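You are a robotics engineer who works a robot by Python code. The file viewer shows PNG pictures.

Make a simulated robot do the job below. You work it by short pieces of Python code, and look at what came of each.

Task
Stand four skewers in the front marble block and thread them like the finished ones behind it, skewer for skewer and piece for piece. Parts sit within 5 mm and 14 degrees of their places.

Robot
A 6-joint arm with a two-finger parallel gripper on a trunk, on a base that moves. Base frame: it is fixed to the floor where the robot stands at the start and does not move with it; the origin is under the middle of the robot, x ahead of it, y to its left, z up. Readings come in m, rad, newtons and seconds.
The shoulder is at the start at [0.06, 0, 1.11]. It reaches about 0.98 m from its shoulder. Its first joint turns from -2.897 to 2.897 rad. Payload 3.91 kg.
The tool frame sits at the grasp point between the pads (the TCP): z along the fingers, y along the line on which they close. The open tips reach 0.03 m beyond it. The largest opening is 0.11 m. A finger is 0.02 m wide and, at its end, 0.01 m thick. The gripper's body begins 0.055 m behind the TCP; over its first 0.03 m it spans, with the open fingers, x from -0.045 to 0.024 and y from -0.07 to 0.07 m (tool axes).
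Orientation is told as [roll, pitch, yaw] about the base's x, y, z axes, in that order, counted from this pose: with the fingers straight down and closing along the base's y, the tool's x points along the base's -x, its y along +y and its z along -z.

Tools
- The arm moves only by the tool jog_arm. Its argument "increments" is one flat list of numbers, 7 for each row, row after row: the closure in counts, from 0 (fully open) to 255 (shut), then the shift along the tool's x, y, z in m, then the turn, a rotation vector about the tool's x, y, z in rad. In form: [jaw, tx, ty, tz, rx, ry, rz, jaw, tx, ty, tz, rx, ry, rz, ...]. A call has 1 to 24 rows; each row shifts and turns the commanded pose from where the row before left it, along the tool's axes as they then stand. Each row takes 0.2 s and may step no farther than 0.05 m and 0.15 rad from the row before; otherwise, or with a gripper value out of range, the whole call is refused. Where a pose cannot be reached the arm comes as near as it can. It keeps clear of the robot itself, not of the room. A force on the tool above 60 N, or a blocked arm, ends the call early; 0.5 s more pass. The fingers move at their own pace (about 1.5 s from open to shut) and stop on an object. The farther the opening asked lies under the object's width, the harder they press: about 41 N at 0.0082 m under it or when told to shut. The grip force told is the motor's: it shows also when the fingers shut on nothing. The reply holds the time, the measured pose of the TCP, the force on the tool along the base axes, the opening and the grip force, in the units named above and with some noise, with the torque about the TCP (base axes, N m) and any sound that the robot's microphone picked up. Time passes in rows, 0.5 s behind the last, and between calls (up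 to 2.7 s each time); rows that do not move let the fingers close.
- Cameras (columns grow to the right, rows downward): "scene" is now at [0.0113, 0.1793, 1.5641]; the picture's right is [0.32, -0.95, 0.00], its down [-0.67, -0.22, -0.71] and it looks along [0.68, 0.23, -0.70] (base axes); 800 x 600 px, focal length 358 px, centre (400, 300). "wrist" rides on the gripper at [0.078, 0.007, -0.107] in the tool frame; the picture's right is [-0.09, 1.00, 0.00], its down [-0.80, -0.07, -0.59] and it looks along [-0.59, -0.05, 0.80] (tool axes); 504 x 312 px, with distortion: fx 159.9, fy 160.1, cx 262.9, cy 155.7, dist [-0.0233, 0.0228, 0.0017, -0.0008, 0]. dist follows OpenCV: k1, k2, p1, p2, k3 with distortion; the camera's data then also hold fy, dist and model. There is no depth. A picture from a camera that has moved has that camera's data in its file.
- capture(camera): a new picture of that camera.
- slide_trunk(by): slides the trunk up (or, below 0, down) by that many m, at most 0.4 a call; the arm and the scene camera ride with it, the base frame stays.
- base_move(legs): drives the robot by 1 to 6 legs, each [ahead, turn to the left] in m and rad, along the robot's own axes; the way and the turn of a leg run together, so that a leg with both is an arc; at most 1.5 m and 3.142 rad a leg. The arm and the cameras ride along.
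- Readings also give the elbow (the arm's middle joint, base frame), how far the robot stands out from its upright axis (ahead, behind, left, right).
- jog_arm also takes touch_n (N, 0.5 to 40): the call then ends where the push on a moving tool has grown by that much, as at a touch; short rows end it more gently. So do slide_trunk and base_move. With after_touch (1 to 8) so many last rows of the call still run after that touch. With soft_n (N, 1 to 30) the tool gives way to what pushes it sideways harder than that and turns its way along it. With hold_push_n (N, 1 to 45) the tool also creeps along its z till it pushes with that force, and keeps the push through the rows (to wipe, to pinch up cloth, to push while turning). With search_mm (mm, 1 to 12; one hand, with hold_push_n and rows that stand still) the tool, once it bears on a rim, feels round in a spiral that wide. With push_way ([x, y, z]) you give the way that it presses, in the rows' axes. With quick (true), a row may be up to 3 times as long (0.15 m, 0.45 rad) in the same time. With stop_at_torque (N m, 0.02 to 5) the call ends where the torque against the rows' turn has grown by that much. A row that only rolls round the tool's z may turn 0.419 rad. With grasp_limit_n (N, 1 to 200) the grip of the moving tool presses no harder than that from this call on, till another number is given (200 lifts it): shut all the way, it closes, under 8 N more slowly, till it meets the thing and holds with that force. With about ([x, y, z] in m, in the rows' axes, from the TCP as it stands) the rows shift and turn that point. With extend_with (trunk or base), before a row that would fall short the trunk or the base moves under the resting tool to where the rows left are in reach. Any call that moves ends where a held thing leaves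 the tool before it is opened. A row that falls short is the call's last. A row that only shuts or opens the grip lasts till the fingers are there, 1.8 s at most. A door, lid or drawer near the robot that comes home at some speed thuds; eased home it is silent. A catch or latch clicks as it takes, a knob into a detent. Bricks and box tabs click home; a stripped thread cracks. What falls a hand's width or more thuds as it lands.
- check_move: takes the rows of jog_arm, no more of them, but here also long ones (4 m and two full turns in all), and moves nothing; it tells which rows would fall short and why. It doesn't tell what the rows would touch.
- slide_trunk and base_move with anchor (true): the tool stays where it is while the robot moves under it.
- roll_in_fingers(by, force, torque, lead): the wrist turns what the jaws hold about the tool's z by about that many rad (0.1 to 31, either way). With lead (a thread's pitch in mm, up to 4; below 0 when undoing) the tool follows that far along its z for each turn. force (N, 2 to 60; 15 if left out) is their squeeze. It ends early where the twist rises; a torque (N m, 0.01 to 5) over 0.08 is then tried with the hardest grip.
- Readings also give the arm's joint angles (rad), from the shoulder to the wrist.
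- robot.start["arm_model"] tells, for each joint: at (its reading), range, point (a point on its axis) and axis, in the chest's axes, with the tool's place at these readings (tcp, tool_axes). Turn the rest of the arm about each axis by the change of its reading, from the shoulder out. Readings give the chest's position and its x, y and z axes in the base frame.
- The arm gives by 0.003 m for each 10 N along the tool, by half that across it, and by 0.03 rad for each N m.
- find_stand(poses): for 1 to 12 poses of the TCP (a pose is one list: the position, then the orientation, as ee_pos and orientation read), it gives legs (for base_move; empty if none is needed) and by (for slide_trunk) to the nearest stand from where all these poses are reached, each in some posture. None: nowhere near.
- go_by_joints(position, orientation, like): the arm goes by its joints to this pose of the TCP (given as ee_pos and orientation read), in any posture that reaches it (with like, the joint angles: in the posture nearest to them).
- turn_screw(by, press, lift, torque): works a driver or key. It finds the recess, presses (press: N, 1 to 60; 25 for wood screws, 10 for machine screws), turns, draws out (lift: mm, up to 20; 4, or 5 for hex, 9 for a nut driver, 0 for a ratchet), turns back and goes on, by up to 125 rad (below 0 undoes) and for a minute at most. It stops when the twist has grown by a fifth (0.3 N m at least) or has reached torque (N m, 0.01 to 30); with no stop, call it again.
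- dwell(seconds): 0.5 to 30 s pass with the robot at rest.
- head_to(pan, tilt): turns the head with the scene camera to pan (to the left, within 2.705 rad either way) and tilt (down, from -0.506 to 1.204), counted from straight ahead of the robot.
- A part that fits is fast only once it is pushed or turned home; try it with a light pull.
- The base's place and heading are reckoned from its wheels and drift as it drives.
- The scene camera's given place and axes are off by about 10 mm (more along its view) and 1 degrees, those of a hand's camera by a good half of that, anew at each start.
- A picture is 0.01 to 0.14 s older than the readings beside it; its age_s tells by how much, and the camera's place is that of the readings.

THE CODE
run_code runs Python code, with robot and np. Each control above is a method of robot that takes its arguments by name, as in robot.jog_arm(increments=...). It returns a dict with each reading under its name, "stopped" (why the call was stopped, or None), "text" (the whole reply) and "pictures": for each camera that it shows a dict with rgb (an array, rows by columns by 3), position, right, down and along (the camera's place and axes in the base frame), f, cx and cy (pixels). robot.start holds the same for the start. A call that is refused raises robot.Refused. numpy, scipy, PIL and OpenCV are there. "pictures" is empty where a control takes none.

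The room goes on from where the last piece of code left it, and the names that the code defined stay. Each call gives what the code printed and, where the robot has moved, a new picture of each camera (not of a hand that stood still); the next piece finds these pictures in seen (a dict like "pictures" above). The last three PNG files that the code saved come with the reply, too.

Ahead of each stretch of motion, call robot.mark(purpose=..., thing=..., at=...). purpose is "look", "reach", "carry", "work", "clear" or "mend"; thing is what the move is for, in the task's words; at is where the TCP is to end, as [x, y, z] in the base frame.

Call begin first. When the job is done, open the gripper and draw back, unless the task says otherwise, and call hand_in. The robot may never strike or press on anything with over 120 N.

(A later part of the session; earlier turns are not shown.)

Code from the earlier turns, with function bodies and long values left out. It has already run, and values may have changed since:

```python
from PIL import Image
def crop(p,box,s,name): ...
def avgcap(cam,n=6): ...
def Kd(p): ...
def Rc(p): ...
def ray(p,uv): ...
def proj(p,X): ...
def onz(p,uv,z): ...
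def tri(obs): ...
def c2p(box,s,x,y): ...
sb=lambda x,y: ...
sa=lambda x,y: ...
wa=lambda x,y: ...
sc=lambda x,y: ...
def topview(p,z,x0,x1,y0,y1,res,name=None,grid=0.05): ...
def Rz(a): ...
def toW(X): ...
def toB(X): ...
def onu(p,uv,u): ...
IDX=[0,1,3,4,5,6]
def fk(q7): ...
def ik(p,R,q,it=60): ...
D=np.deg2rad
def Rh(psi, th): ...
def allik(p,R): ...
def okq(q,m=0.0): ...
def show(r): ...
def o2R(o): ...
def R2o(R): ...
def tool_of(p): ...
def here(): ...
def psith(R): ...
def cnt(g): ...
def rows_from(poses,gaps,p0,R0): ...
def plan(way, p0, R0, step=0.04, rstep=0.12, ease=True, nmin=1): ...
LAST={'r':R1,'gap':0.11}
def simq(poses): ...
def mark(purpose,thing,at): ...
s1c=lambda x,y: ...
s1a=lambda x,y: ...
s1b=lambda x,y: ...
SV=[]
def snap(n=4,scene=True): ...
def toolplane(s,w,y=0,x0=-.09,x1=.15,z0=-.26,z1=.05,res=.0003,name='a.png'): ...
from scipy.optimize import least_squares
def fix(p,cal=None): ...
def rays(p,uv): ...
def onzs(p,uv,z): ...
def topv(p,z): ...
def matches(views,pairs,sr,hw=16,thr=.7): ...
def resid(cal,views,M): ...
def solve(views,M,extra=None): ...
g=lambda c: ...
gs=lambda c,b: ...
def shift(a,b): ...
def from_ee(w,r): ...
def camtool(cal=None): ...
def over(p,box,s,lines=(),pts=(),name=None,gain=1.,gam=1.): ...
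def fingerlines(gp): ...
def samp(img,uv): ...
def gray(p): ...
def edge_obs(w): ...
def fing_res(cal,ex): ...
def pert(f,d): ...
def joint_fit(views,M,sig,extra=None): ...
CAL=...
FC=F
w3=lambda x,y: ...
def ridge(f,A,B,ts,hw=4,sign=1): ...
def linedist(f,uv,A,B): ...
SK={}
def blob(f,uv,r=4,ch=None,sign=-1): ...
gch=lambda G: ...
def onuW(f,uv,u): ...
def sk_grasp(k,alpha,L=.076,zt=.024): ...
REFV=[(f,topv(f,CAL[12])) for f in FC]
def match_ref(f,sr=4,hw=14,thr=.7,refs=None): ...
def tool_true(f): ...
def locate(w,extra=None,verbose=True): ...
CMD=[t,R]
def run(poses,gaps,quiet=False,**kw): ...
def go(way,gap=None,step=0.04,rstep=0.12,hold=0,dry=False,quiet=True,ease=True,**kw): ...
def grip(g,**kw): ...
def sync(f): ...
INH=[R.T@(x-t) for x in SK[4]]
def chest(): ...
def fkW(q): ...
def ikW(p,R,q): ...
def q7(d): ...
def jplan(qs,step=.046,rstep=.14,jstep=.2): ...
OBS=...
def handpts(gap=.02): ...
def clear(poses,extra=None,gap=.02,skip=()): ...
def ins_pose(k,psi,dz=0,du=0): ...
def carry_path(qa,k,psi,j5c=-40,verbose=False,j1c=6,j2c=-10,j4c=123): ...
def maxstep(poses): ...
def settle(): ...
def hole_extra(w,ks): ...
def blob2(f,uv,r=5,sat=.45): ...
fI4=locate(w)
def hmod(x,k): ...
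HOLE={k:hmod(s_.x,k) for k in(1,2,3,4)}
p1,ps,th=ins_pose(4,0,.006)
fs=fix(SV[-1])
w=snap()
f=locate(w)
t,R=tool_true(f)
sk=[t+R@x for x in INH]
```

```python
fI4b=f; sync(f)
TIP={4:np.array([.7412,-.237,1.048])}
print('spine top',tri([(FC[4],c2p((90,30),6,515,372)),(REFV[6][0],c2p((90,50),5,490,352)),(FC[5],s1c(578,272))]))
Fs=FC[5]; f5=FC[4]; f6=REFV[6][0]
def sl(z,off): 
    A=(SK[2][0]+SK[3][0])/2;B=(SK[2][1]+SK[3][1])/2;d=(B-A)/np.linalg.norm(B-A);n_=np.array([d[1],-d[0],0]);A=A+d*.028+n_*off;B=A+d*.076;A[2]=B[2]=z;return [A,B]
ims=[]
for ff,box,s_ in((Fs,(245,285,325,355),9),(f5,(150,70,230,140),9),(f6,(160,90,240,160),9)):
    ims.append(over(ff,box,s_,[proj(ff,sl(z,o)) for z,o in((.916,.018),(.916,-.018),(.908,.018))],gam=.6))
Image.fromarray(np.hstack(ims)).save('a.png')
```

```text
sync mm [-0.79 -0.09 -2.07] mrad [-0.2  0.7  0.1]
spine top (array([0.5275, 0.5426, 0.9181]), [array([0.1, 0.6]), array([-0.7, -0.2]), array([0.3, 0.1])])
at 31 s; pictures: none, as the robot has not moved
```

View /workdir/runs/start0/a.png

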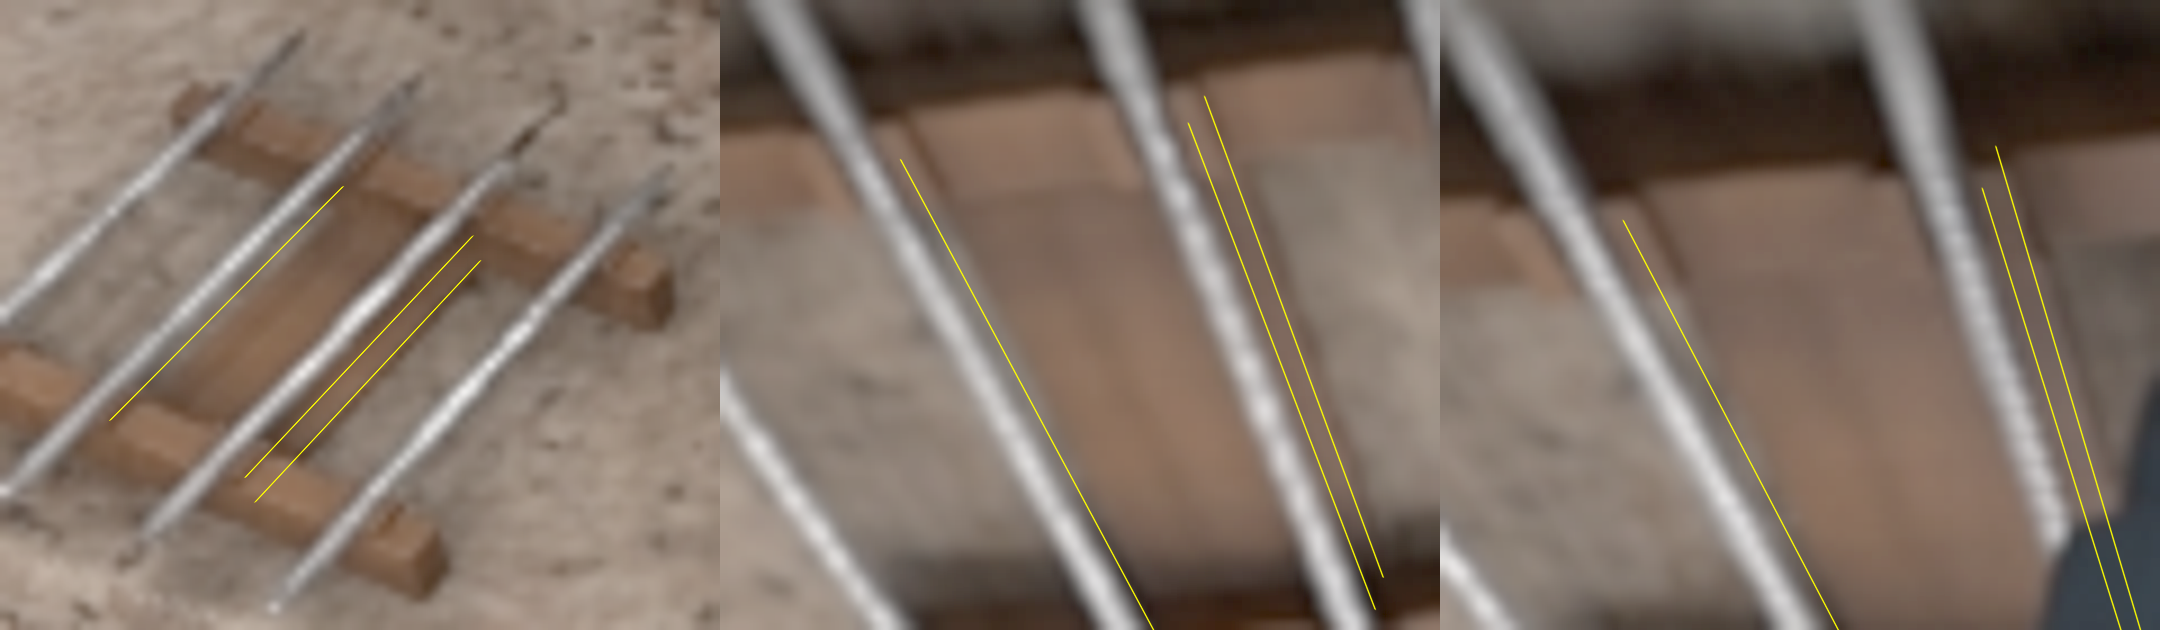

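```python
def addsk(k): OBS['sk%d'%k]=(HOLE[k][0]-.003,HOLE[k][0]+.003,HOLE[k][1]-.003,HOLE[k][1]+.003,1.049)
addsk(4)
def back_path(kn,alpha,L,j5c=-40,j1c=6,j2c=-10,j4c=123,verbose=False):
    qa=ikW(*CMD,np.array(LAST['r']['joint angles']))
    a=psith(CMD[1]);fw=np.array([np.cos(D(a[0])),np.sin(D(a[0])),0])
    qb=ikW(CMD[0]-fw*.025+[0,0,.018],CMD[1],qa)
    qd=q7([j1c,j2c,j4c,j5c,0,-178-j5c])
    q2=ikW([.53,.13,1.15],Rh(0,18),q7([-29,-13,112,-9,67,-148]))
    q3=ikW([.475,.37,1.105],Rh(-4,2),q2)
    pg,psi=sk_grasp(kn,alpha,L); pe=pg+[-.004,0,.035]
    qe=ikW(pe,Rh(psi,-alpha),q3)
    Q,poses=jplan([qa,qb,qd,q2,q3,qe],step=.048,rstep=.142); poses[-1]=(pe,Rh(psi,-alpha))
    if verbose:
        for q,(p,R) in zip(Q,poses): print(np.rad2deg(q[IDX]).round(),p,R[:,2].round(2))
    return Q,poses
def chk(poses): return robot.check_move(increments=rows_from(poses,[0]*len(poses),*CMD)[:168])['text']
for j5c in(-40,-35,-45,-30,-50):
    Q,poses=back_path(1,4,.082,j5c,j1c=12,j2c=-7,j4c=125)
    cl=clear(poses,gap=.022); ck=chk(poses); print(j5c,len(poses),cl,ck,maxstep(poses))
    if ck.startswith('every'): break
for q,(p,R) in zip(Q,poses): print(np.rad2deg(q[IDX]).round(),p,R[:,2].round(2))
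```

```text
-40 25 {'mw': (18, 24), 'florets': (41, 0), 'counter': (45, 24), 'rack': (25, 24), 'sk4': (14, 0)} every row is in reach (np.float64(0.047817295358328786), np.float64(0.13332616297358524))
[  35.   17.  134.  -42.  -57. -161.] [ 0.6958 -0.2375  1.0025] [ 0.99 -0.   -0.17]
[  34.   10.  134.  -42.  -53. -156.] [ 0.6929 -0.2303  1.0483] [ 0.99 -0.02 -0.15]
[  30.    4.  132.  -42.  -42. -150.] [ 0.7002 -0.2111  1.0816] [ 0.98 -0.04 -0.2 ]
[  25.    0.  130.  -42.  -30. -145.] [ 0.705  -0.1913  1.1018] [ 0.96 -0.08 -0.28]
[  21.   -3.  128.  -41.  -19. -141.] [ 0.7059 -0.1709  1.1173] [ 0.93 -0.12 -0.35]
[  16.   -6.  126.  -41.   -7. -139.] [ 0.703  -0.1488  1.1297] [ 0.89 -0.15 -0.42]
[  10.   -8.  124.  -39.    4. -138.] [ 0.6968 -0.1228  1.1376] [ 0.85 -0.19 -0.5 ]
[   4.   -9.  123.  -37.   15. -139.] [ 0.6846 -0.0928  1.1395] [ 0.79 -0.21 -0.58]
[  -2.  -10.  121.  -32.   27. -140.] [ 0.6649 -0.0574  1.1374] [ 0.71 -0.21 -0.67]
[  -8.  -12.  120.  -27.   38. -142.] [ 0.639  -0.0177  1.134 ] [ 0.62 -0.18 -0.76]
[ -14.  -12.  118.  -22.   47. -144.] [0.6109 0.0209 1.1323] [ 0.53 -0.14 -0.84]
[ -19.  -13.  117.  -17.   54. -145.] [0.5816 0.0587 1.1337] [ 0.44 -0.09 -0.89]
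[ -25.  -13.  115.  -13.   61. -146.] [0.5526 0.0962 1.1395] [ 0.36 -0.04 -0.93]
[ -31.  -13.  113.  -10.   66. -147.] [0.5274 0.1348 1.1518] [ 0.31  0.01 -0.95]
[ -37.  -11.  109.   -8.   69. -144.] [0.5103 0.1788 1.1582] [ 0.26  0.04 -0.97]
[ -42.   -7.  106.   -6.   71. -138.] [0.4983 0.2247 1.1534] [ 0.2   0.05 -0.98]
[ -47.   -2.  102.   -5.   73. -131.] [0.4885 0.2702 1.1422] [ 0.14  0.04 -0.99]
[ -51.    3.   98.   -3.   74. -125.] [0.4802 0.3146 1.1268] [ 0.09  0.02 -1.  ]
[ -55.    9.   93.   -2.   76. -121.] [0.475  0.3588 1.1093] [ 0.05  0.   -1.  ]
[ -57.   16.   87.   -1.   77. -118.] [0.477  0.4035 1.0926] [ 0.01 -0.01 -1.  ]
[ -58.   23.   79.    1.   79. -116.] [0.4813 0.4476 1.0746] [-0.02 -0.02 -1.  ]
[ -60.   30.   72.    2.   80. -115.] [0.4875 0.4902 1.0538] [-0.04 -0.02 -1.  ]
[ -61.   37.   64.    3.   81. -114.] [0.4956 0.5303 1.029 ] [-0.06 -0.01 -1.  ]
[ -61.   44.   55.    3.   82. -113.] [0.5062 0.5665 0.9998] [-0.07  0.   -1.  ]
[ -61.   48.   51.    4.   83. -113.] [0.5127 0.5827 0.9834] [-0.07  0.01 -1.  ]
at 31 s; pictures: scene, wrist
```

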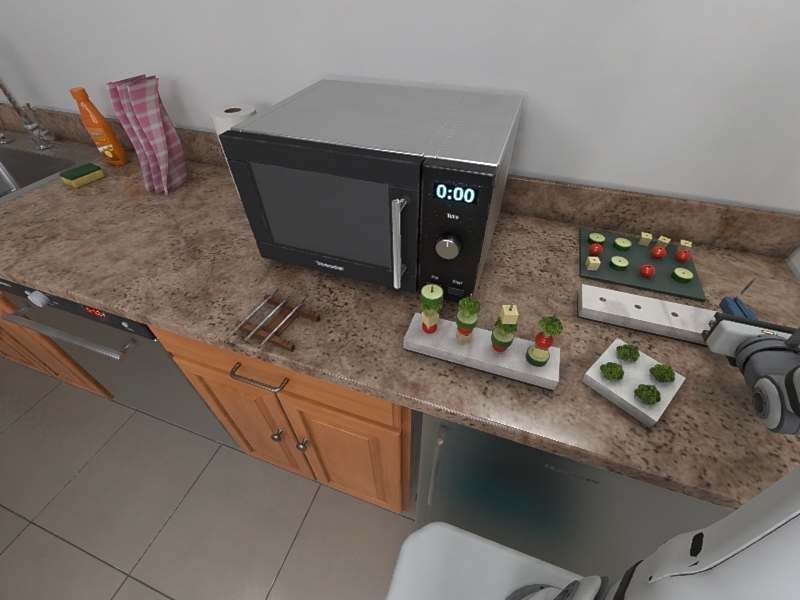

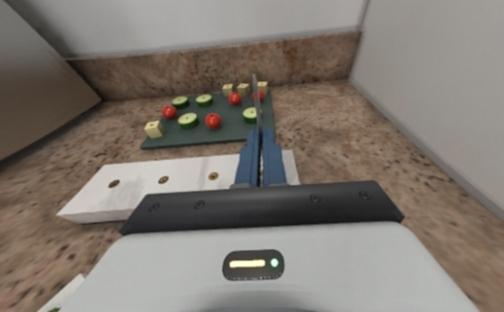

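```python
def release_back(thing):
    a=psith(CMD[1]);fw=np.array([np.cos(D(a[0])),np.sin(D(a[0])),0]);p,R=CMD[0].copy(),CMD[1].copy()
    pe=p-fw*.026+[0,0,.016]; mark('clear',thing,pe)
    return run([(p,R),(p-fw*.012+[0,0,.005],R),(pe,R)],[.022]*3,True)
def back_path(kn,alpha,L,j5c=-40,j1c=6,j2c=-10,j4c=123):
    qa=ikW(*CMD,np.array(LAST['r']['joint angles']))
    qb=ikW(CMD[0]+[-.002,0,.025],CMD[1],qa)
    qd=q7([j1c,j2c,j4c,j5c,0,-178-j5c])
    q2=ikW([.53,.13,1.15],Rh(0,18),q7([-29,-13,112,-9,67,-148]))
    q3=ikW([.475,.37,1.105],Rh(-4,2),q2)
    pg,psi=sk_grasp(kn,alpha,L); pe=pg+[-.004,0,.03]
    qe=ikW(pe,Rh(psi,-alpha),q3)
    Q,poses=jplan([qa,qb,qd,q2,q3,qe],step=.049,rstep=.146); poses[-1]=(pe,Rh(psi,-alpha))
    return Q,poses
def go_back(kn,alpha,L,thing,**kw):
    for j5c in(-40,-35,-45,-30,-50,-25,-55):
        Q,poses=back_path(kn,alpha,L,j5c,**kw); ck=chk(poses)
        if ck.startswith('every'): break
    cl=clear(poses,gap=.022); print(j5c,len(poses),cl,ck,maxstep(poses))
    assert ck.startswith('every') and min(v[0] for v in cl.values())>=10 and cl.get('ref',(99,))[0]>25 and maxstep(poses)[0]<.05
    mark('reach',thing,sk_grasp(kn,alpha,L)[0])
    return run(poses+[poses[-1]]*min(2,max(0,24-len(poses))),[.022]*30,False)
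release_back('first skewer'); wR4=snap()
crop(wR4,(110,40,330,210),6,'a.png')
go_back(1,4,.082,'second skewer',j1c=12,j2c=-7,j4c=125)
```

```text
t 32.4 cmd [ 0.691  -0.2372  1.0077] [-0.1 80.6  0. ] read-cmd mm [0.5 2.2 0.4] F [ 0.3  0.9 -0.3] gap 0.0216 0.1
-40 24 {'mw': (18, 23), 'counter': (40, 23), 'rack': (20, 23), 'sk4': (20, 0)} every row is in reach (np.float64(0.04851392746334616), np.float64(0.1342570886603363))
{'stopped': None, 'clock': 38.2, 'ee_pos': [0.3278, 0.7056, 0.982], 'orientation': [0.0, -0.075, -2.954], 'wrist_force': [0.8, -0.1, 1.1], 'moment': [0.0, 0.01, 0.01], 'finger_gap': 0.0216, 'grasp_force': 0.1}
  q [ -60.8   48.8    0.    50.1    4.1   82.9 -113.5] chest [0.1385, 0.0099, 0.9705] base [0.1366, 0.0109, 0.298]
   ["joints allow a turn about the tool's z of: [4.887, -0.873]"]
  t 38.2 cmd [0.5127 0.5827 0.9784] [-5.9 -4.   0. ] read-cmd mm [2.7 1.7 3.4] F [ 0.7 -0.3  1.1] gap 0.0216 0.1
at 38 s; pictures: scene, wrist, a.png
```

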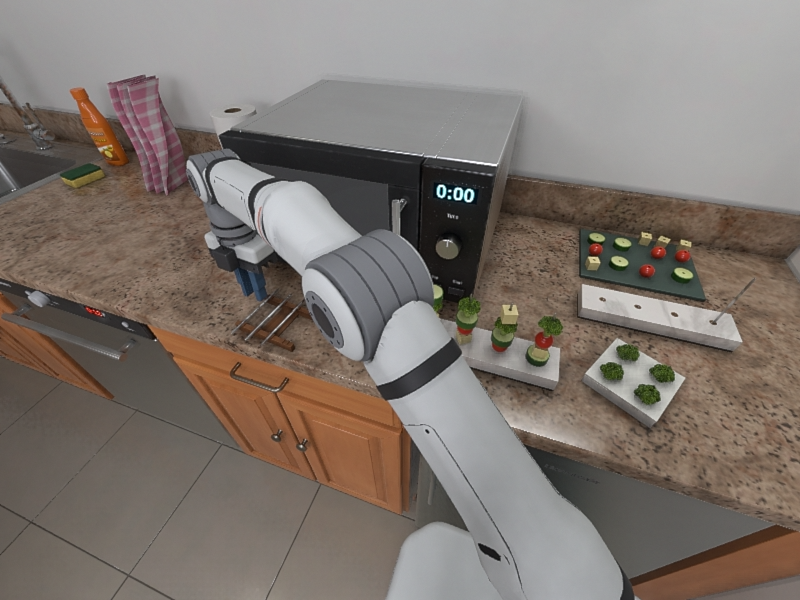

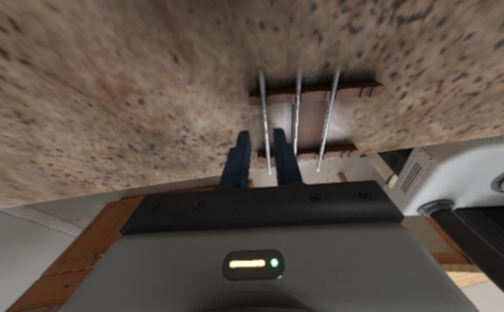

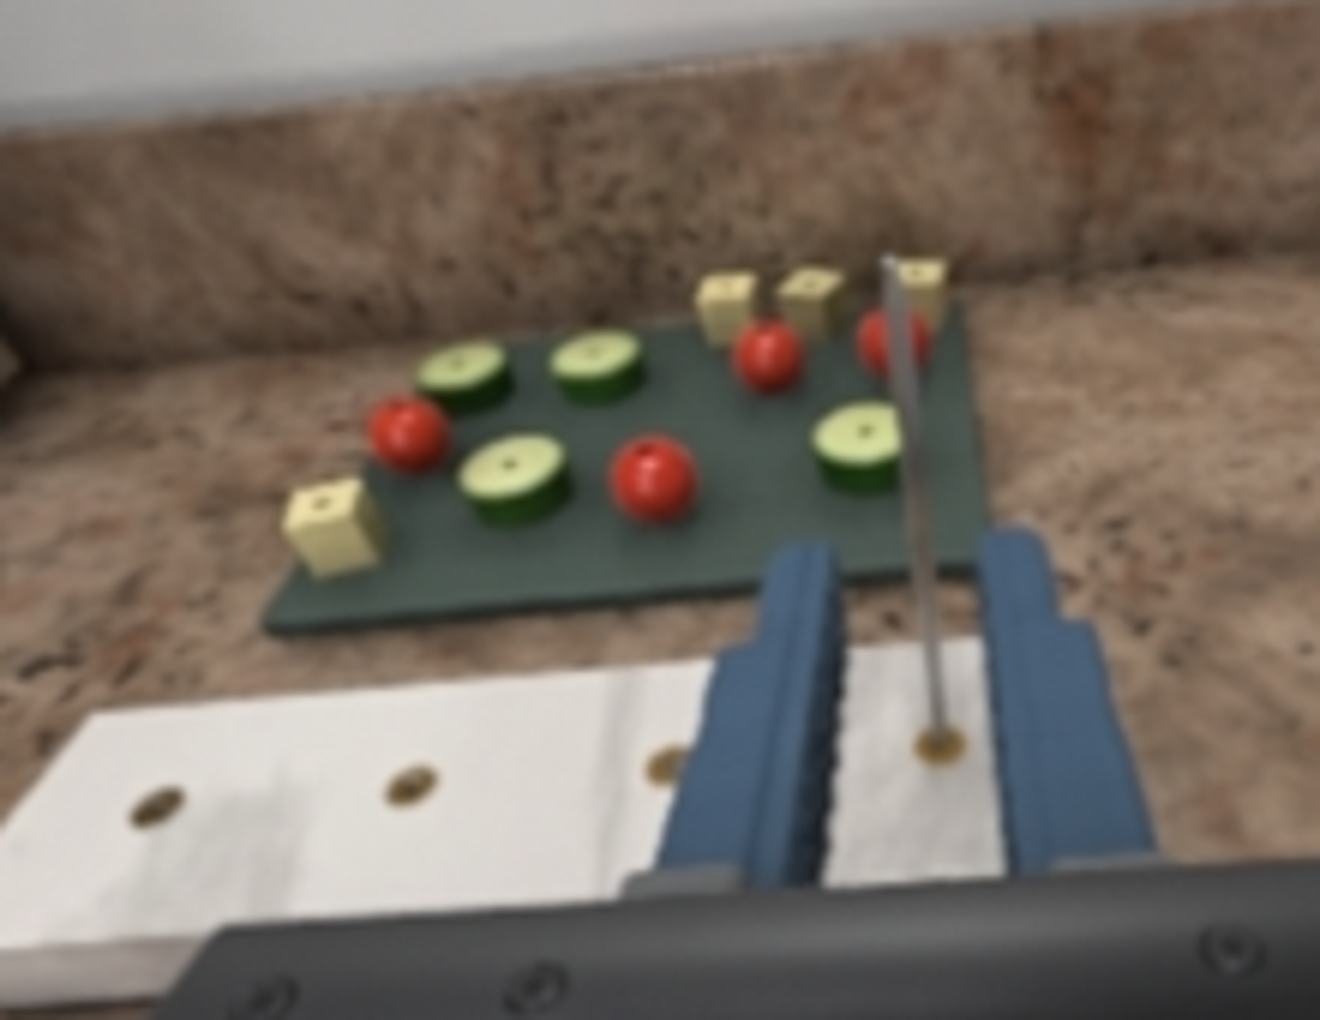

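```python
settle(); w=snap(); f=locate(w); sync(f); REFV.append((f,topv(f,CAL[12]))); f7=f
for k in (1,2,3):
    A,B=SK[k]
    ob=[(ff,ridge(ff,A,B,np.arange(t0,t1,.03),hw)) for ff,hw,t0,t1 in((FC[3],4,.3,.8),(FC[4],5,.3,.8),(FC[5],3,.1,.8),(f6,5,.5,.8),(f7,5,.55,.8))]
    ob=[o for o in ob if len(o[1])]
    def ab(x): return np.array([A[0],x[0],x[2]]),np.array([B[0],x[1],x[2]])
    s_=least_squares(lambda x:np.concatenate([linedist(ff,u,*ab(x)) for ff,u in ob]),[A[1],B[1],A[2]],loss='soft_l1',f_scale=.3)
    SK[k]=list(ab(s_.x)); print(k,SK[k],s_.fun.std())
over(f,(220,50,400,190),7,[proj(f,SK[k]) for k in(1,2,3)],name='a.png',gam=.7)
pg,psi=sk_grasp(1,4,.082)
go([(pg+[0,0,.016],psi,-4),(pg,psi,-4)],gap=.022,step=.012,hold=2); w=snap(); f=locate(w); t,R=tool_true(f); print([R.T@(x-t) for x in SK[1]])
over(f,(220,50,400,190),7,[proj(f,SK[k]) for k in(1,2,3)],name='b.png',gam=.7);
```

```text
locate n 554 res 0.08 tool off mm [ 0.49  1.31 -0.15] rot mrad [ 1.6 -2.9 -0.1]
  sync mm [3.75 3.11 3.24] mrad [0.9 1.8 1.8]
1 [array([0.4334, 0.5893, 0.9263]), array([0.5658, 0.5763, 0.9263])] 0.09894362671074586
2 [array([0.4291, 0.5552, 0.9265]), array([0.5607, 0.5424, 0.9265])] 0.12604221058633458
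3 [array([0.4266, 0.5215, 0.9262]), array([0.5595, 0.5083, 0.9262])] 0.16344998408327696
  t 40.1 cmd [0.5167 0.5811 0.9503] [-5.6 -4.   0. ] read-cmd mm [-0.1 -2.2  0.9] F [-0.3  0.4 -0.9] gap 0.0216 0.0
   ['mean force: [-0.25, 0.05, -0.01]']
  locate n 503 res 0.07 tool off mm [-0.99  2.43 -0.92] rot mrad [-0.5 -3.3  0.3]
[array([-0.0807,  0.0004,  0.0297]), array([ 0.052 , -0.    ,  0.0203])]
at 40 s; pictures: scene, wrist, a.png, b.png
```

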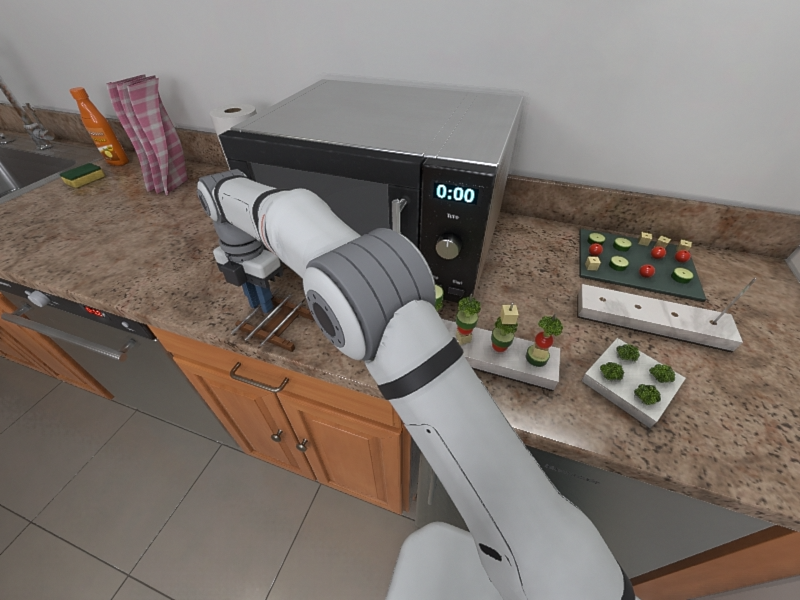

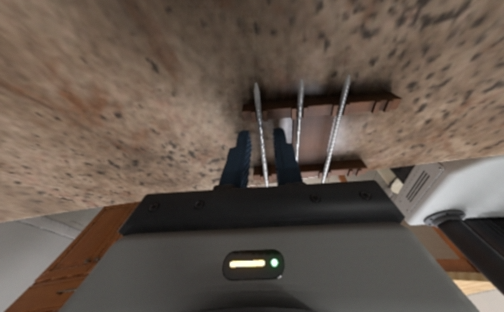

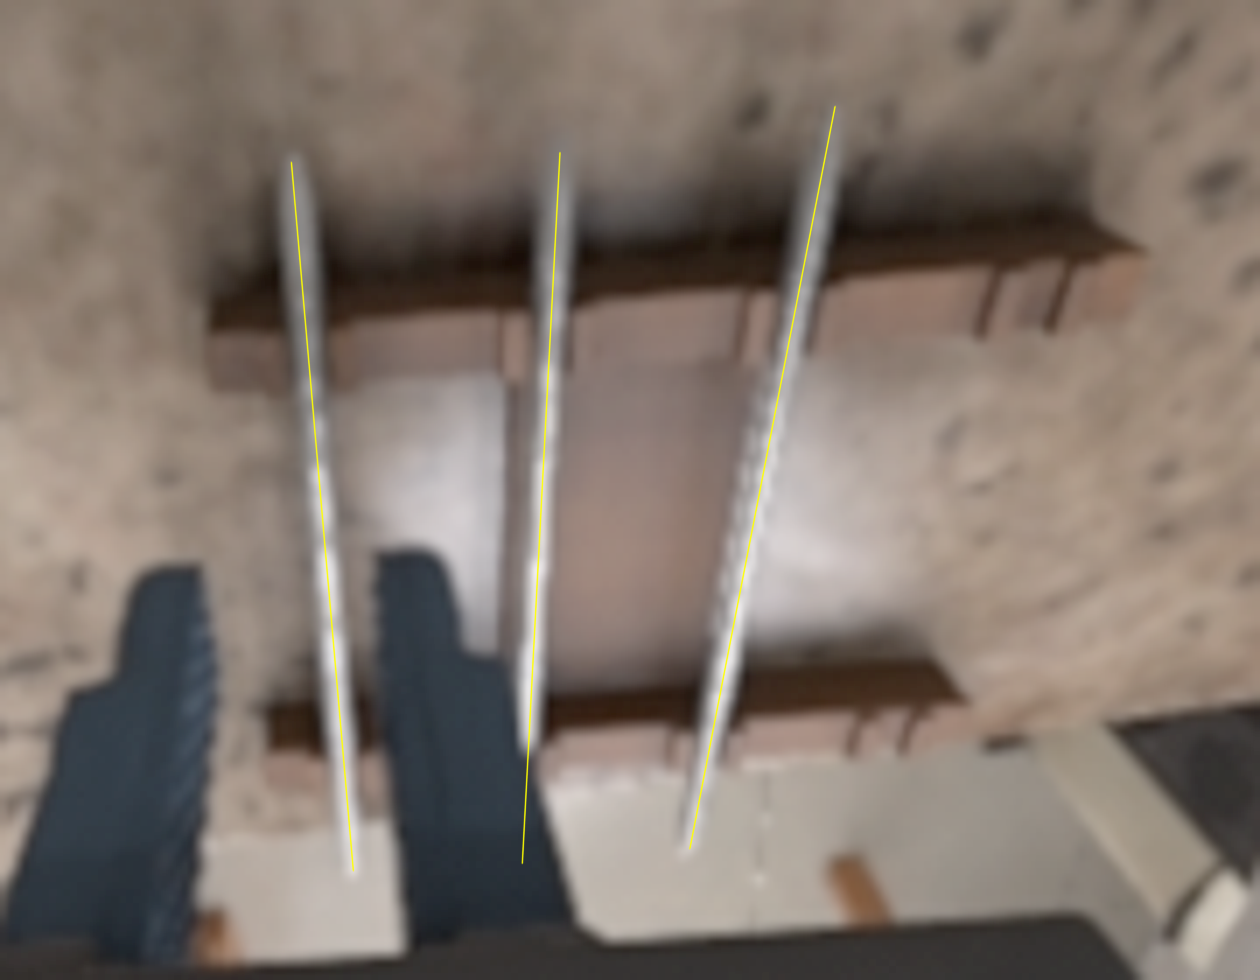

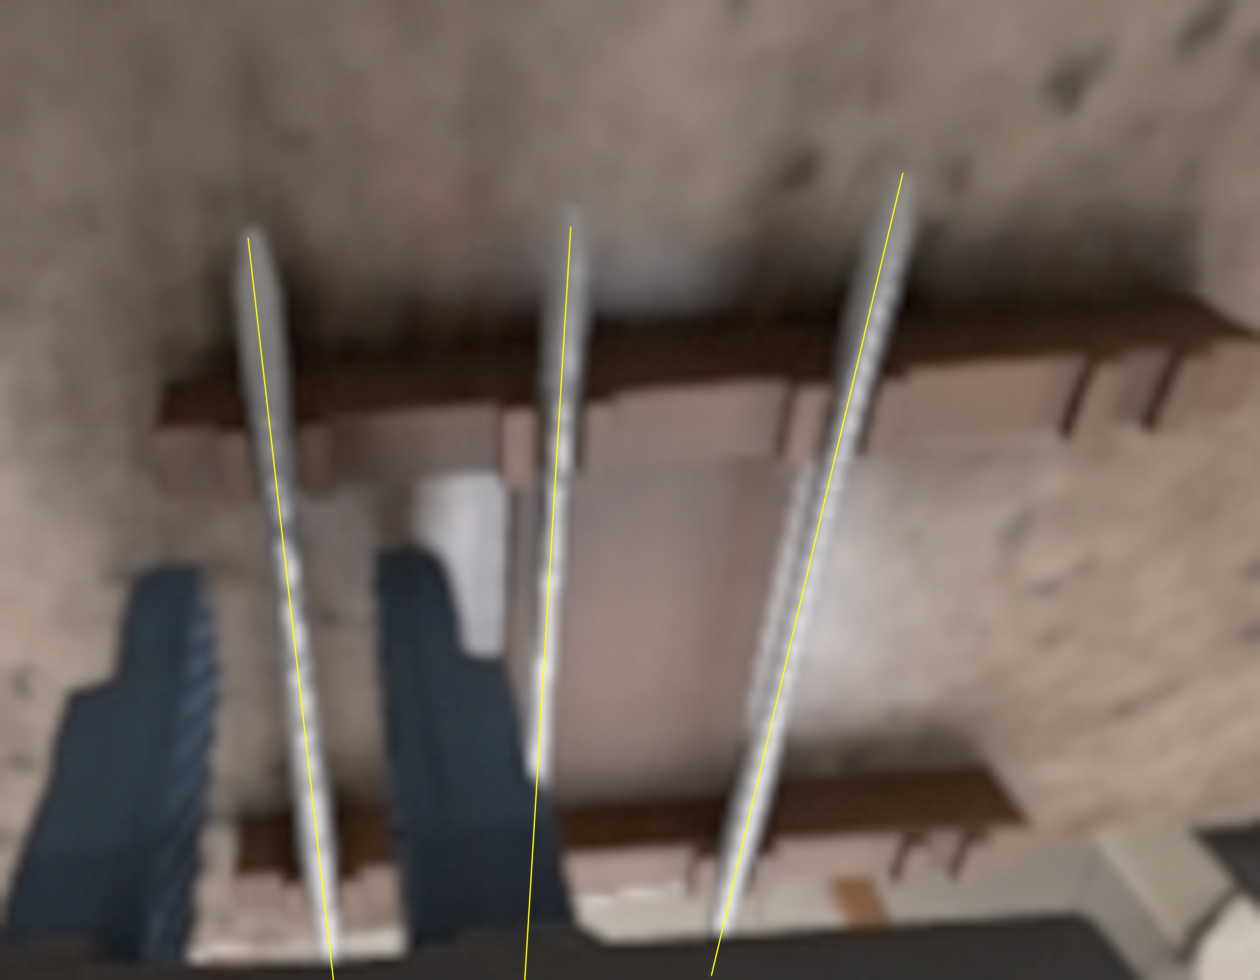

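```python
def take_skewer(k,f):
    global INH
    t,R=tool_true(f); A,B=[x.copy() for x in SK[k]]; A[2]=B[2]=.926; d=(B-A)/np.linalg.norm(B-A); m=(A+B)/2
    INH=[R.T@(m-d*.0675-t),R.T@(m+d*.0675-t)]
    for x in INH: x[1]=0
    sync(f); grip(0.0); w=snap(); print(INH)
    over(w,(170,50,350,200),5,[proj(camtool(),INH)],name='a.png',gam=.7)
def pick_psi(k):
    for psi in range(0,30,2):
        p,ps,th=ins_pose(k,psi,-.03); q=ikW(p,Rh(ps,th),q7([25,20,133,-35,-60,-163]))
        if q[6]>D(-165): print('psi',psi,np.rad2deg(q).round(),clear([(p,Rh(ps,th))])); return psi
def go_carry(k,psi,thing,**kw):
    qa=ikW(*CMD,np.array(LAST['r']['joint angles']))
    for j5c in(-40,-35,-45,-30,-50,-25,-55):
        Q,poses=carry_path(qa,k,psi,j5c,**kw)
        ck=robot.check_move(increments=rows_from(poses[1:] if len(poses)>24 else poses,[0]*30,*CMD)[:168])['text']
        if ck.startswith('every'): break
    cl=clear(poses,np.linspace(*INH,8)); print(j5c,len(poses),cl,ck,maxstep(poses))
    return Q,poses,ck,cl
take_skewer(1,f); psi3=pick_psi(3)
Q,poses,ck,cl=go_carry(3,psi3,'second skewer',j1c=0,j2c=-11,j4c=123)
for q,(p,R) in zip(Q,poses): print(np.rad2deg(q[IDX]).round(),p,R[:,2].round(2),p+R@INH[0])
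```

```text
sync mm [-1.05  0.22  0.01] mrad [ 1.1  0.7 -2.9]
  t 40.9 cmd [0.5157 0.5813 0.9503] [-5.8 -4.  -0.1] read-cmd mm [ 1.1 -2.4  0.6] F [-0.8 -1.  -0.9] gap 0.0023 41.3
   ['mean force: [0.22, 0.16, -0.03]']
[array([-0.0817,  0.    ,  0.0301]), array([0.053 , 0.    , 0.0206])]
psi 8 [  29.   21.    0.  135.  -41.  -67. -165.] {'florets': (3, 0), 'blk': (42, 0), 'counter': (43, 0), 'sk4': (31, 0)}
-40 26 {'mw': (14, 0), 'ref': (45, 14), 'florets': (50, 25), 'blk': (32, 25), 'counter': (35, 0), 'rack': (15, 0)} every row is in reach (np.float64(0.04661049266667162), np.float64(0.13780443167037684))
[ -61.   49.   52.    4.   81. -114.] [0.5158 0.5818 0.9737] [-0.07  0.01 -1.  ] [0.4326 0.5902 0.9495]
[ -60.   44.   54.    3.   83. -114.] [0.5124 0.5648 1.0152] [-0.06  0.02 -1.  ] [0.4296 0.5733 0.99  ]
[ -60.   37.   61.    3.   82. -115.] [0.5051 0.5314 1.0469] [-0.05  0.02 -1.  ] [0.4224 0.5396 1.021 ]
[ -59.   30.   68.    2.   82. -116.] [0.4959 0.4938 1.0728] [-0.04  0.01 -1.  ] [0.4134 0.5014 1.0462]
[ -58.   24.   76.    2.   82. -117.] [0.4856 0.4536 1.094 ] [-0.04  0.   -1.  ] [0.4032 0.4606 1.0668]
[ -57.   17.   83.    1.   81. -118.] [0.475  0.4117 1.1114] [-0.02 -0.   -1.  ] [0.3928 0.418  1.0832]
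[ -55.   11.   89.    0.   81. -120.] [0.466  0.3686 1.1267] [-0.01 -0.   -1.  ] [0.3844 0.3744 1.0971]
[ -53.    4.   94.   -1.   80. -124.] [0.4672 0.3258 1.1447] [ 0.03  0.02 -1.  ] [0.3867 0.3305 1.1119]
[ -49.   -1.   98.   -2.   78. -130.] [0.4768 0.2837 1.1623] [ 0.09  0.04 -1.  ] [0.3981 0.2864 1.1252]
[ -44.   -6.  101.   -4.   77. -136.] [0.4888 0.2411 1.1768] [ 0.15  0.06 -0.99] [0.4126 0.2418 1.1348]
[ -39.  -10.  104.   -6.   75. -142.] [0.5021 0.1975 1.1864] [ 0.22  0.06 -0.97] [0.4291 0.1966 1.1391]
[ -33.  -13.  107.   -8.   72. -146.] [0.5181 0.1539 1.1871] [ 0.28  0.03 -0.96] [0.4484 0.1527 1.1351]
[ -28.  -14.  110.  -11.   68. -147.] [0.5401 0.1154 1.1736] [ 0.33 -0.02 -0.94] [0.473  0.1167 1.1182]
[ -23.  -13.  112.  -16.   60. -146.] [0.5719 0.0831 1.1649] [ 0.43 -0.07 -0.9 ] [0.5113 0.087  1.1025]
[ -19.  -13.  114.  -20.   51. -145.] [0.6038 0.0577 1.1645] [ 0.54 -0.09 -0.84] [0.5522 0.0624 1.0946]
[ -16.  -13.  116.  -25.   42. -143.] [0.6328 0.0369 1.1691] [ 0.65 -0.1  -0.75] [0.5913 0.0413 1.0927]
[ -12.  -13.  117.  -30.   31. -141.] [0.6586 0.0194 1.1763] [ 0.75 -0.1  -0.66] [0.6278 0.0228 1.095 ]
[  -8.  -12.  119.  -34.   21. -140.] [0.6802 0.004  1.1843] [ 0.83 -0.07 -0.55] [0.6604 0.0066 1.0995]
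[  -4.  -12.  121.  -38.    9. -138.] [ 0.6958 -0.0105  1.1898] [ 0.89 -0.03 -0.45] [ 0.686  -0.0083  1.1033]
[   1.  -11.  123.  -40.   -2. -138.] [ 0.7047 -0.0288  1.1895] [ 0.93  0.01 -0.36] [ 0.7033 -0.0259  1.1025]
[   6.   -9.  126.  -42.  -13. -139.] [ 0.7101 -0.0512  1.1781] [ 0.95  0.05 -0.29] [ 0.7148 -0.048   1.0912]
[  12.   -6.  129.  -44.  -24. -141.] [ 0.7125 -0.0757  1.1561] [ 0.97  0.09 -0.24] [ 0.7216 -0.0728  1.0696]
[  18.   -3.  132.  -46.  -35. -145.] [ 0.7097 -0.1026  1.1272] [ 0.97  0.13 -0.2 ] [ 0.7226 -0.1     1.0411]
[  24.    2.  135.  -47.  -46. -149.] [ 0.7002 -0.1317  1.0954] [ 0.98  0.15 -0.16] [ 0.7168 -0.1289  1.01  ]
[  30.    6.  138.  -47.  -57. -154.] [ 0.6832 -0.1624  1.0649] [ 0.98  0.15 -0.1 ] [ 0.7045 -0.1591  0.9806]
[  33.    9.  139.  -47.  -63. -157.] [ 0.6721 -0.178   1.0516] [ 0.99  0.14 -0.07] [ 0.6962 -0.1746  0.968 ]
at 41 s; pictures: scene, wrist, a.png
```

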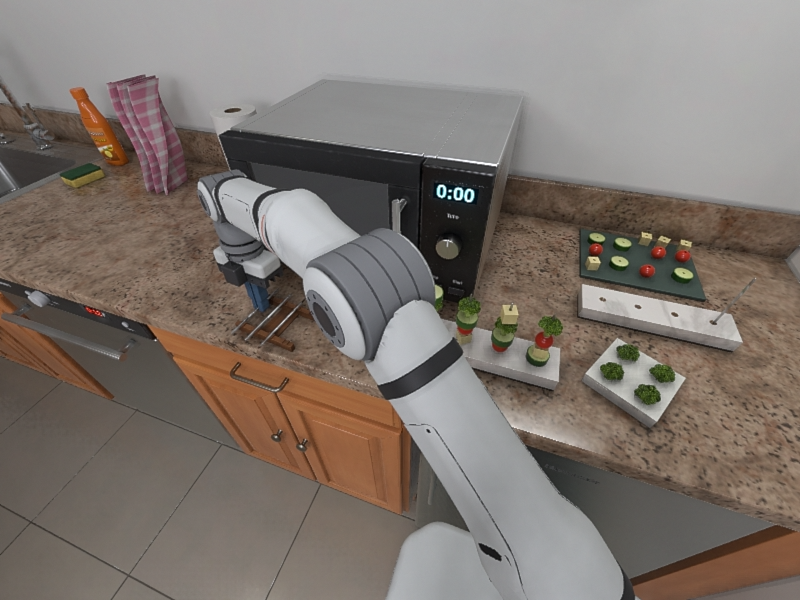

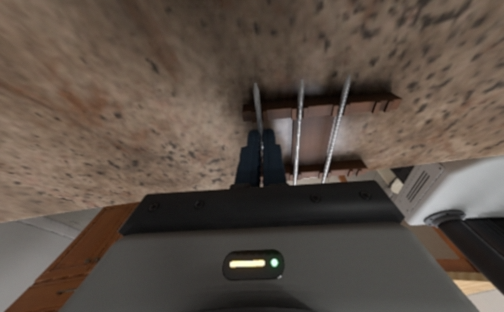

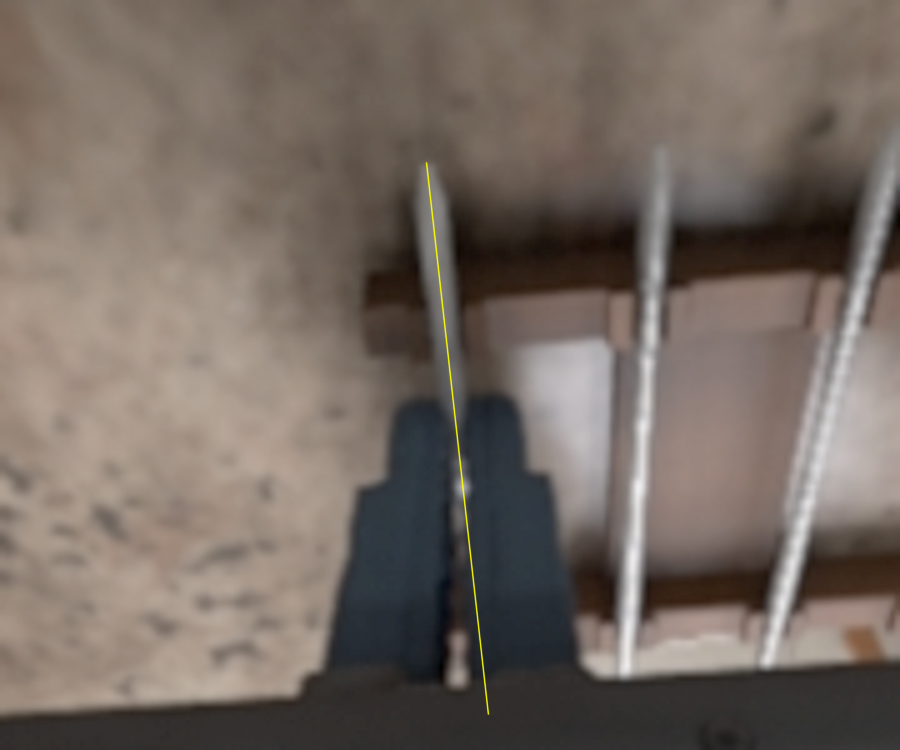

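```python
FL={1:np.array([.6157,-.0863]),2:np.array([.5898,-.1353]),3:np.array([.5667,-.0594]),4:np.array([.5406,-.1088])}
OBS.pop('florets'); OBS['holder']=(.50,.65,-.175,-.02,.932)
for k,c in FL.items(): OBS['fl%d'%k]=(c[0]-.017,c[0]+.017,c[1]-.017,c[1]+.017,.950)
p,ps,th=ins_pose(3,psi3,-.028); print(clear([(p,Rh(ps,th))]))
def do_carry(poses,k,psi,thing):
    mark('carry',thing,ins_pose(k,psi,-.026)[0])
    n0=max(0,len(poses)-24)
    if n0: 
        r=run(poses[:n0],[0]*n0,True); poses=poses[n0:]
        assert not r['stopped'] and chk(poses).startswith('every')
    r=run(poses,[0]*len(poses),False); assert not r['stopped']
    settle(); w=snap(); f=locate(w); sync(f); t,R=tool_true(f); sk=[t+R@x for x in INH]; print(sk)
    over(f,(110,50,420,210),4,[proj(f,sk)],[proj(f,HOLE[j])[0] for j in HOLE],name='a.png'); return f
f=do_carry(poses,3,psi3,'second skewer')
```

```text
{'blk': (44, 0), 'counter': (45, 0), 'sk4': (31, 0), 'holder': (21, 0), 'fl1': (32, 0), 'fl2': (22, 0), 'fl4': (50, 0)}
  t 41.8 cmd [0.5124 0.5648 1.0152] [-5.7 -3.4 -0.8] read-cmd mm [ 0.9 -3.   1.5] F [ 1.3 -0.4 -0.6] gap 0.0023 40.7
{'stopped': None, 'clock': 47.3, 'ee_pos': [0.6953, 0.018, 1.0531], 'orientation': [-0.033, 1.495, -2.747], 'wrist_force': [-0.1, 0.8, -0.3], 'moment': [-0.01, -0.05, 0.01], 'finger_gap': 0.0023, 'grasp_force': 40.8}
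  q [  33.8    8.6    0.   139.1  -48.   -62.3 -156.4] chest [0.1375, 0.0096, 0.9716] base [0.1366, 0.0109, 0.298]
   ["joints allow a turn about the tool's z of: [5.585, -0.175]"]
  t 47.3 cmd [ 0.6721 -0.178   1.0516] [ 8. 86.  0.] read-cmd mm [-0.8 -1.7  0.5] F [ 0.1  0.8 -0.3] gap 0.0023 40.8
  locate n 681 res 0.06 tool off mm [-0.99 -0.78 -1.09] rot mrad [-1.4  1.2 -0.1]
  sync mm [-1.46 -2.29 -0.18] mrad [ 0.9  6.5 -0.9]
[array([ 0.6942, -0.1768,  0.9676]), array([ 0.6951, -0.1769,  1.1026])]
at 48 s; pictures: scene, wrist, a.png
```

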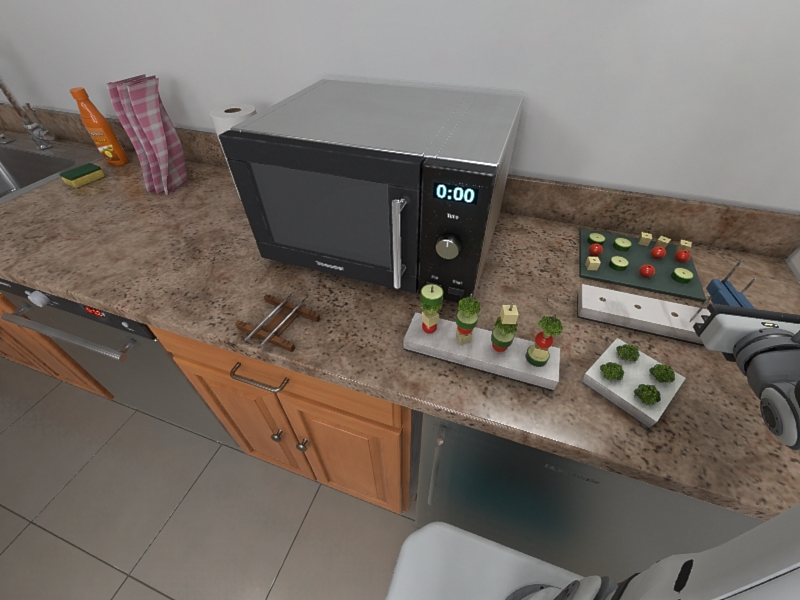

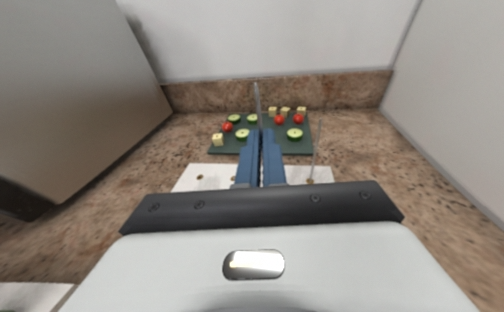

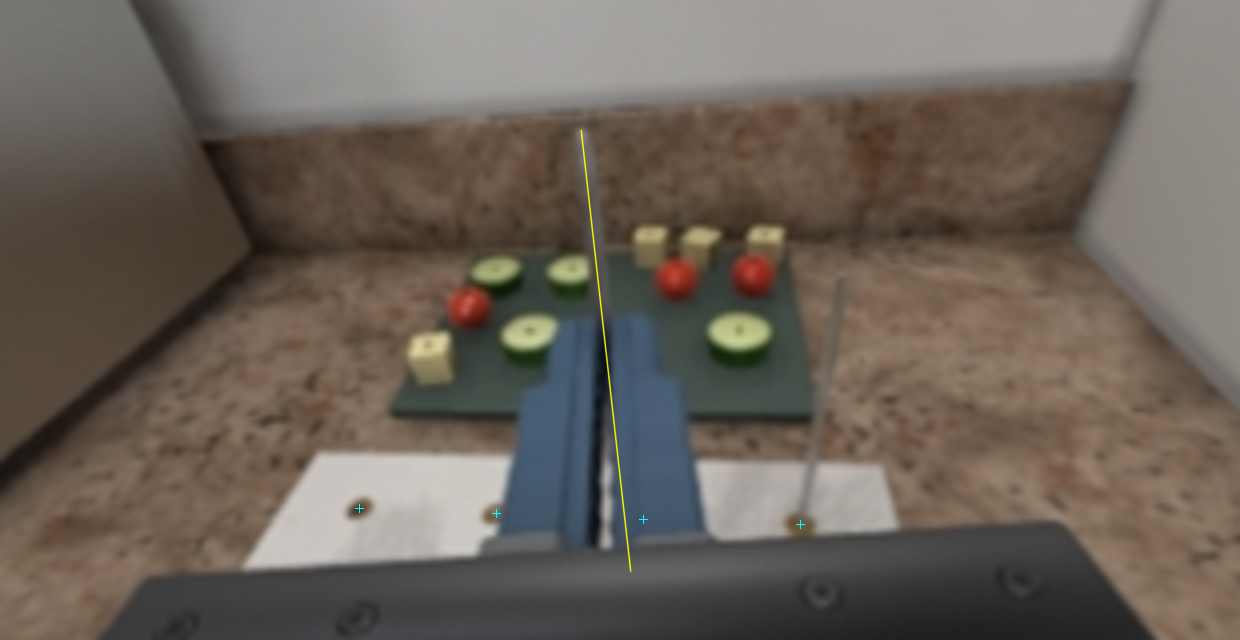

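```python
IV=[f]
def insert(k,psi):
    p1,ps,th=ins_pose(k,psi,.005)
    go([(p1+[-.012,0,.008],ps,th),(p1,ps,th)],step=.02,hold=2); w=snap(3,False); f=locate(w); sync(f)
    r=go([ins_pose(k,psi,.002),ins_pose(k,psi,-.031)],step=.004,touch_n=7,ease=False); w=snap()
    f=locate(w); t,R=tool_true(f); sk=[t+R@x for x in INH]; print(sk,HOLE[k]); sync(f)
    fs=fix(SV[-1]); c=proj(fs,HOLE[k])[0].astype(int)
    Image.fromarray(np.hstack([over(fs,(c[0]-40,c[1]-80,c[0]+70,c[1]+40),7,[proj(fs,sk)]),over(f,(200,60,330,200),6,[proj(camtool(),INH)])])).save('b.png')
    return sk[0][2]
insert(3,psi3)
```

```text
t 49.0 cmd [ 0.7171 -0.178   1.0266] [ 8. 86.  0.] read-cmd mm [-0.6 -1.   0. ] F [-0.5 -0.4 -0.3] gap 0.0023 41.0
   ['mean force: [0.43, -0.02, -0.37]']
  locate n 687 res 0.07 tool off mm [ 0.91  0.22 -0.91] rot mrad [0.6 0.1 0.8]
  sync mm [ 0.32 -0.73 -0.88] mrad [ 3.9 -2.6 -0.6]
{'stopped': "stopped in row 9: the force on the tool changed by as much as was asked; the commanded pose now lies on the row's line, as far along as the tool got", 'clock': 51.5, 'ee_pos': [0.7376, 0.0335, 0.9978], 'orientation': [0.112, 1.502, -2.601], 'wrist_force': [-0.5, -0.7, 1.5], 'moment': [0.0, 0.03, -0.02], 'finger_gap': 0.0023, 'grasp_force': 41.3}
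  q [  29.3   20.6    0.   134.7  -40.6  -66.7 -164.6] chest [0.1375, 0.0096, 0.9715] base [0.1366, 0.0109, 0.298]
   ["joints allow a turn about the tool's z of: [5.76, 0.0]", "stopped in row 9: the force on the tool changed by as much as was asked; the commanded pose now lies on the row's line, as far along as the tool got"]
  t 51.5 cmd [ 0.718  -0.1764  0.9966] [ 8.  86.3  0.4] read-cmd mm [0. 0. 0.] F [-0.7 -0.5  1.5] gap 0.0023 41.3
  locate n 800 res 0.07 tool off mm [-0.7  -1.3  -0.01] rot mrad [-0.7  1.5 -0.6]
[array([ 0.7418, -0.1749,  0.9131]), array([ 0.7411, -0.174 ,  1.0481])] [ 0.7412 -0.1746  0.938 ]
  sync mm [-0.7  -1.3  -0.01] mrad [-0.7  1.5 -0.6]
at 52 s; pictures: scene, wrist, b.png
```

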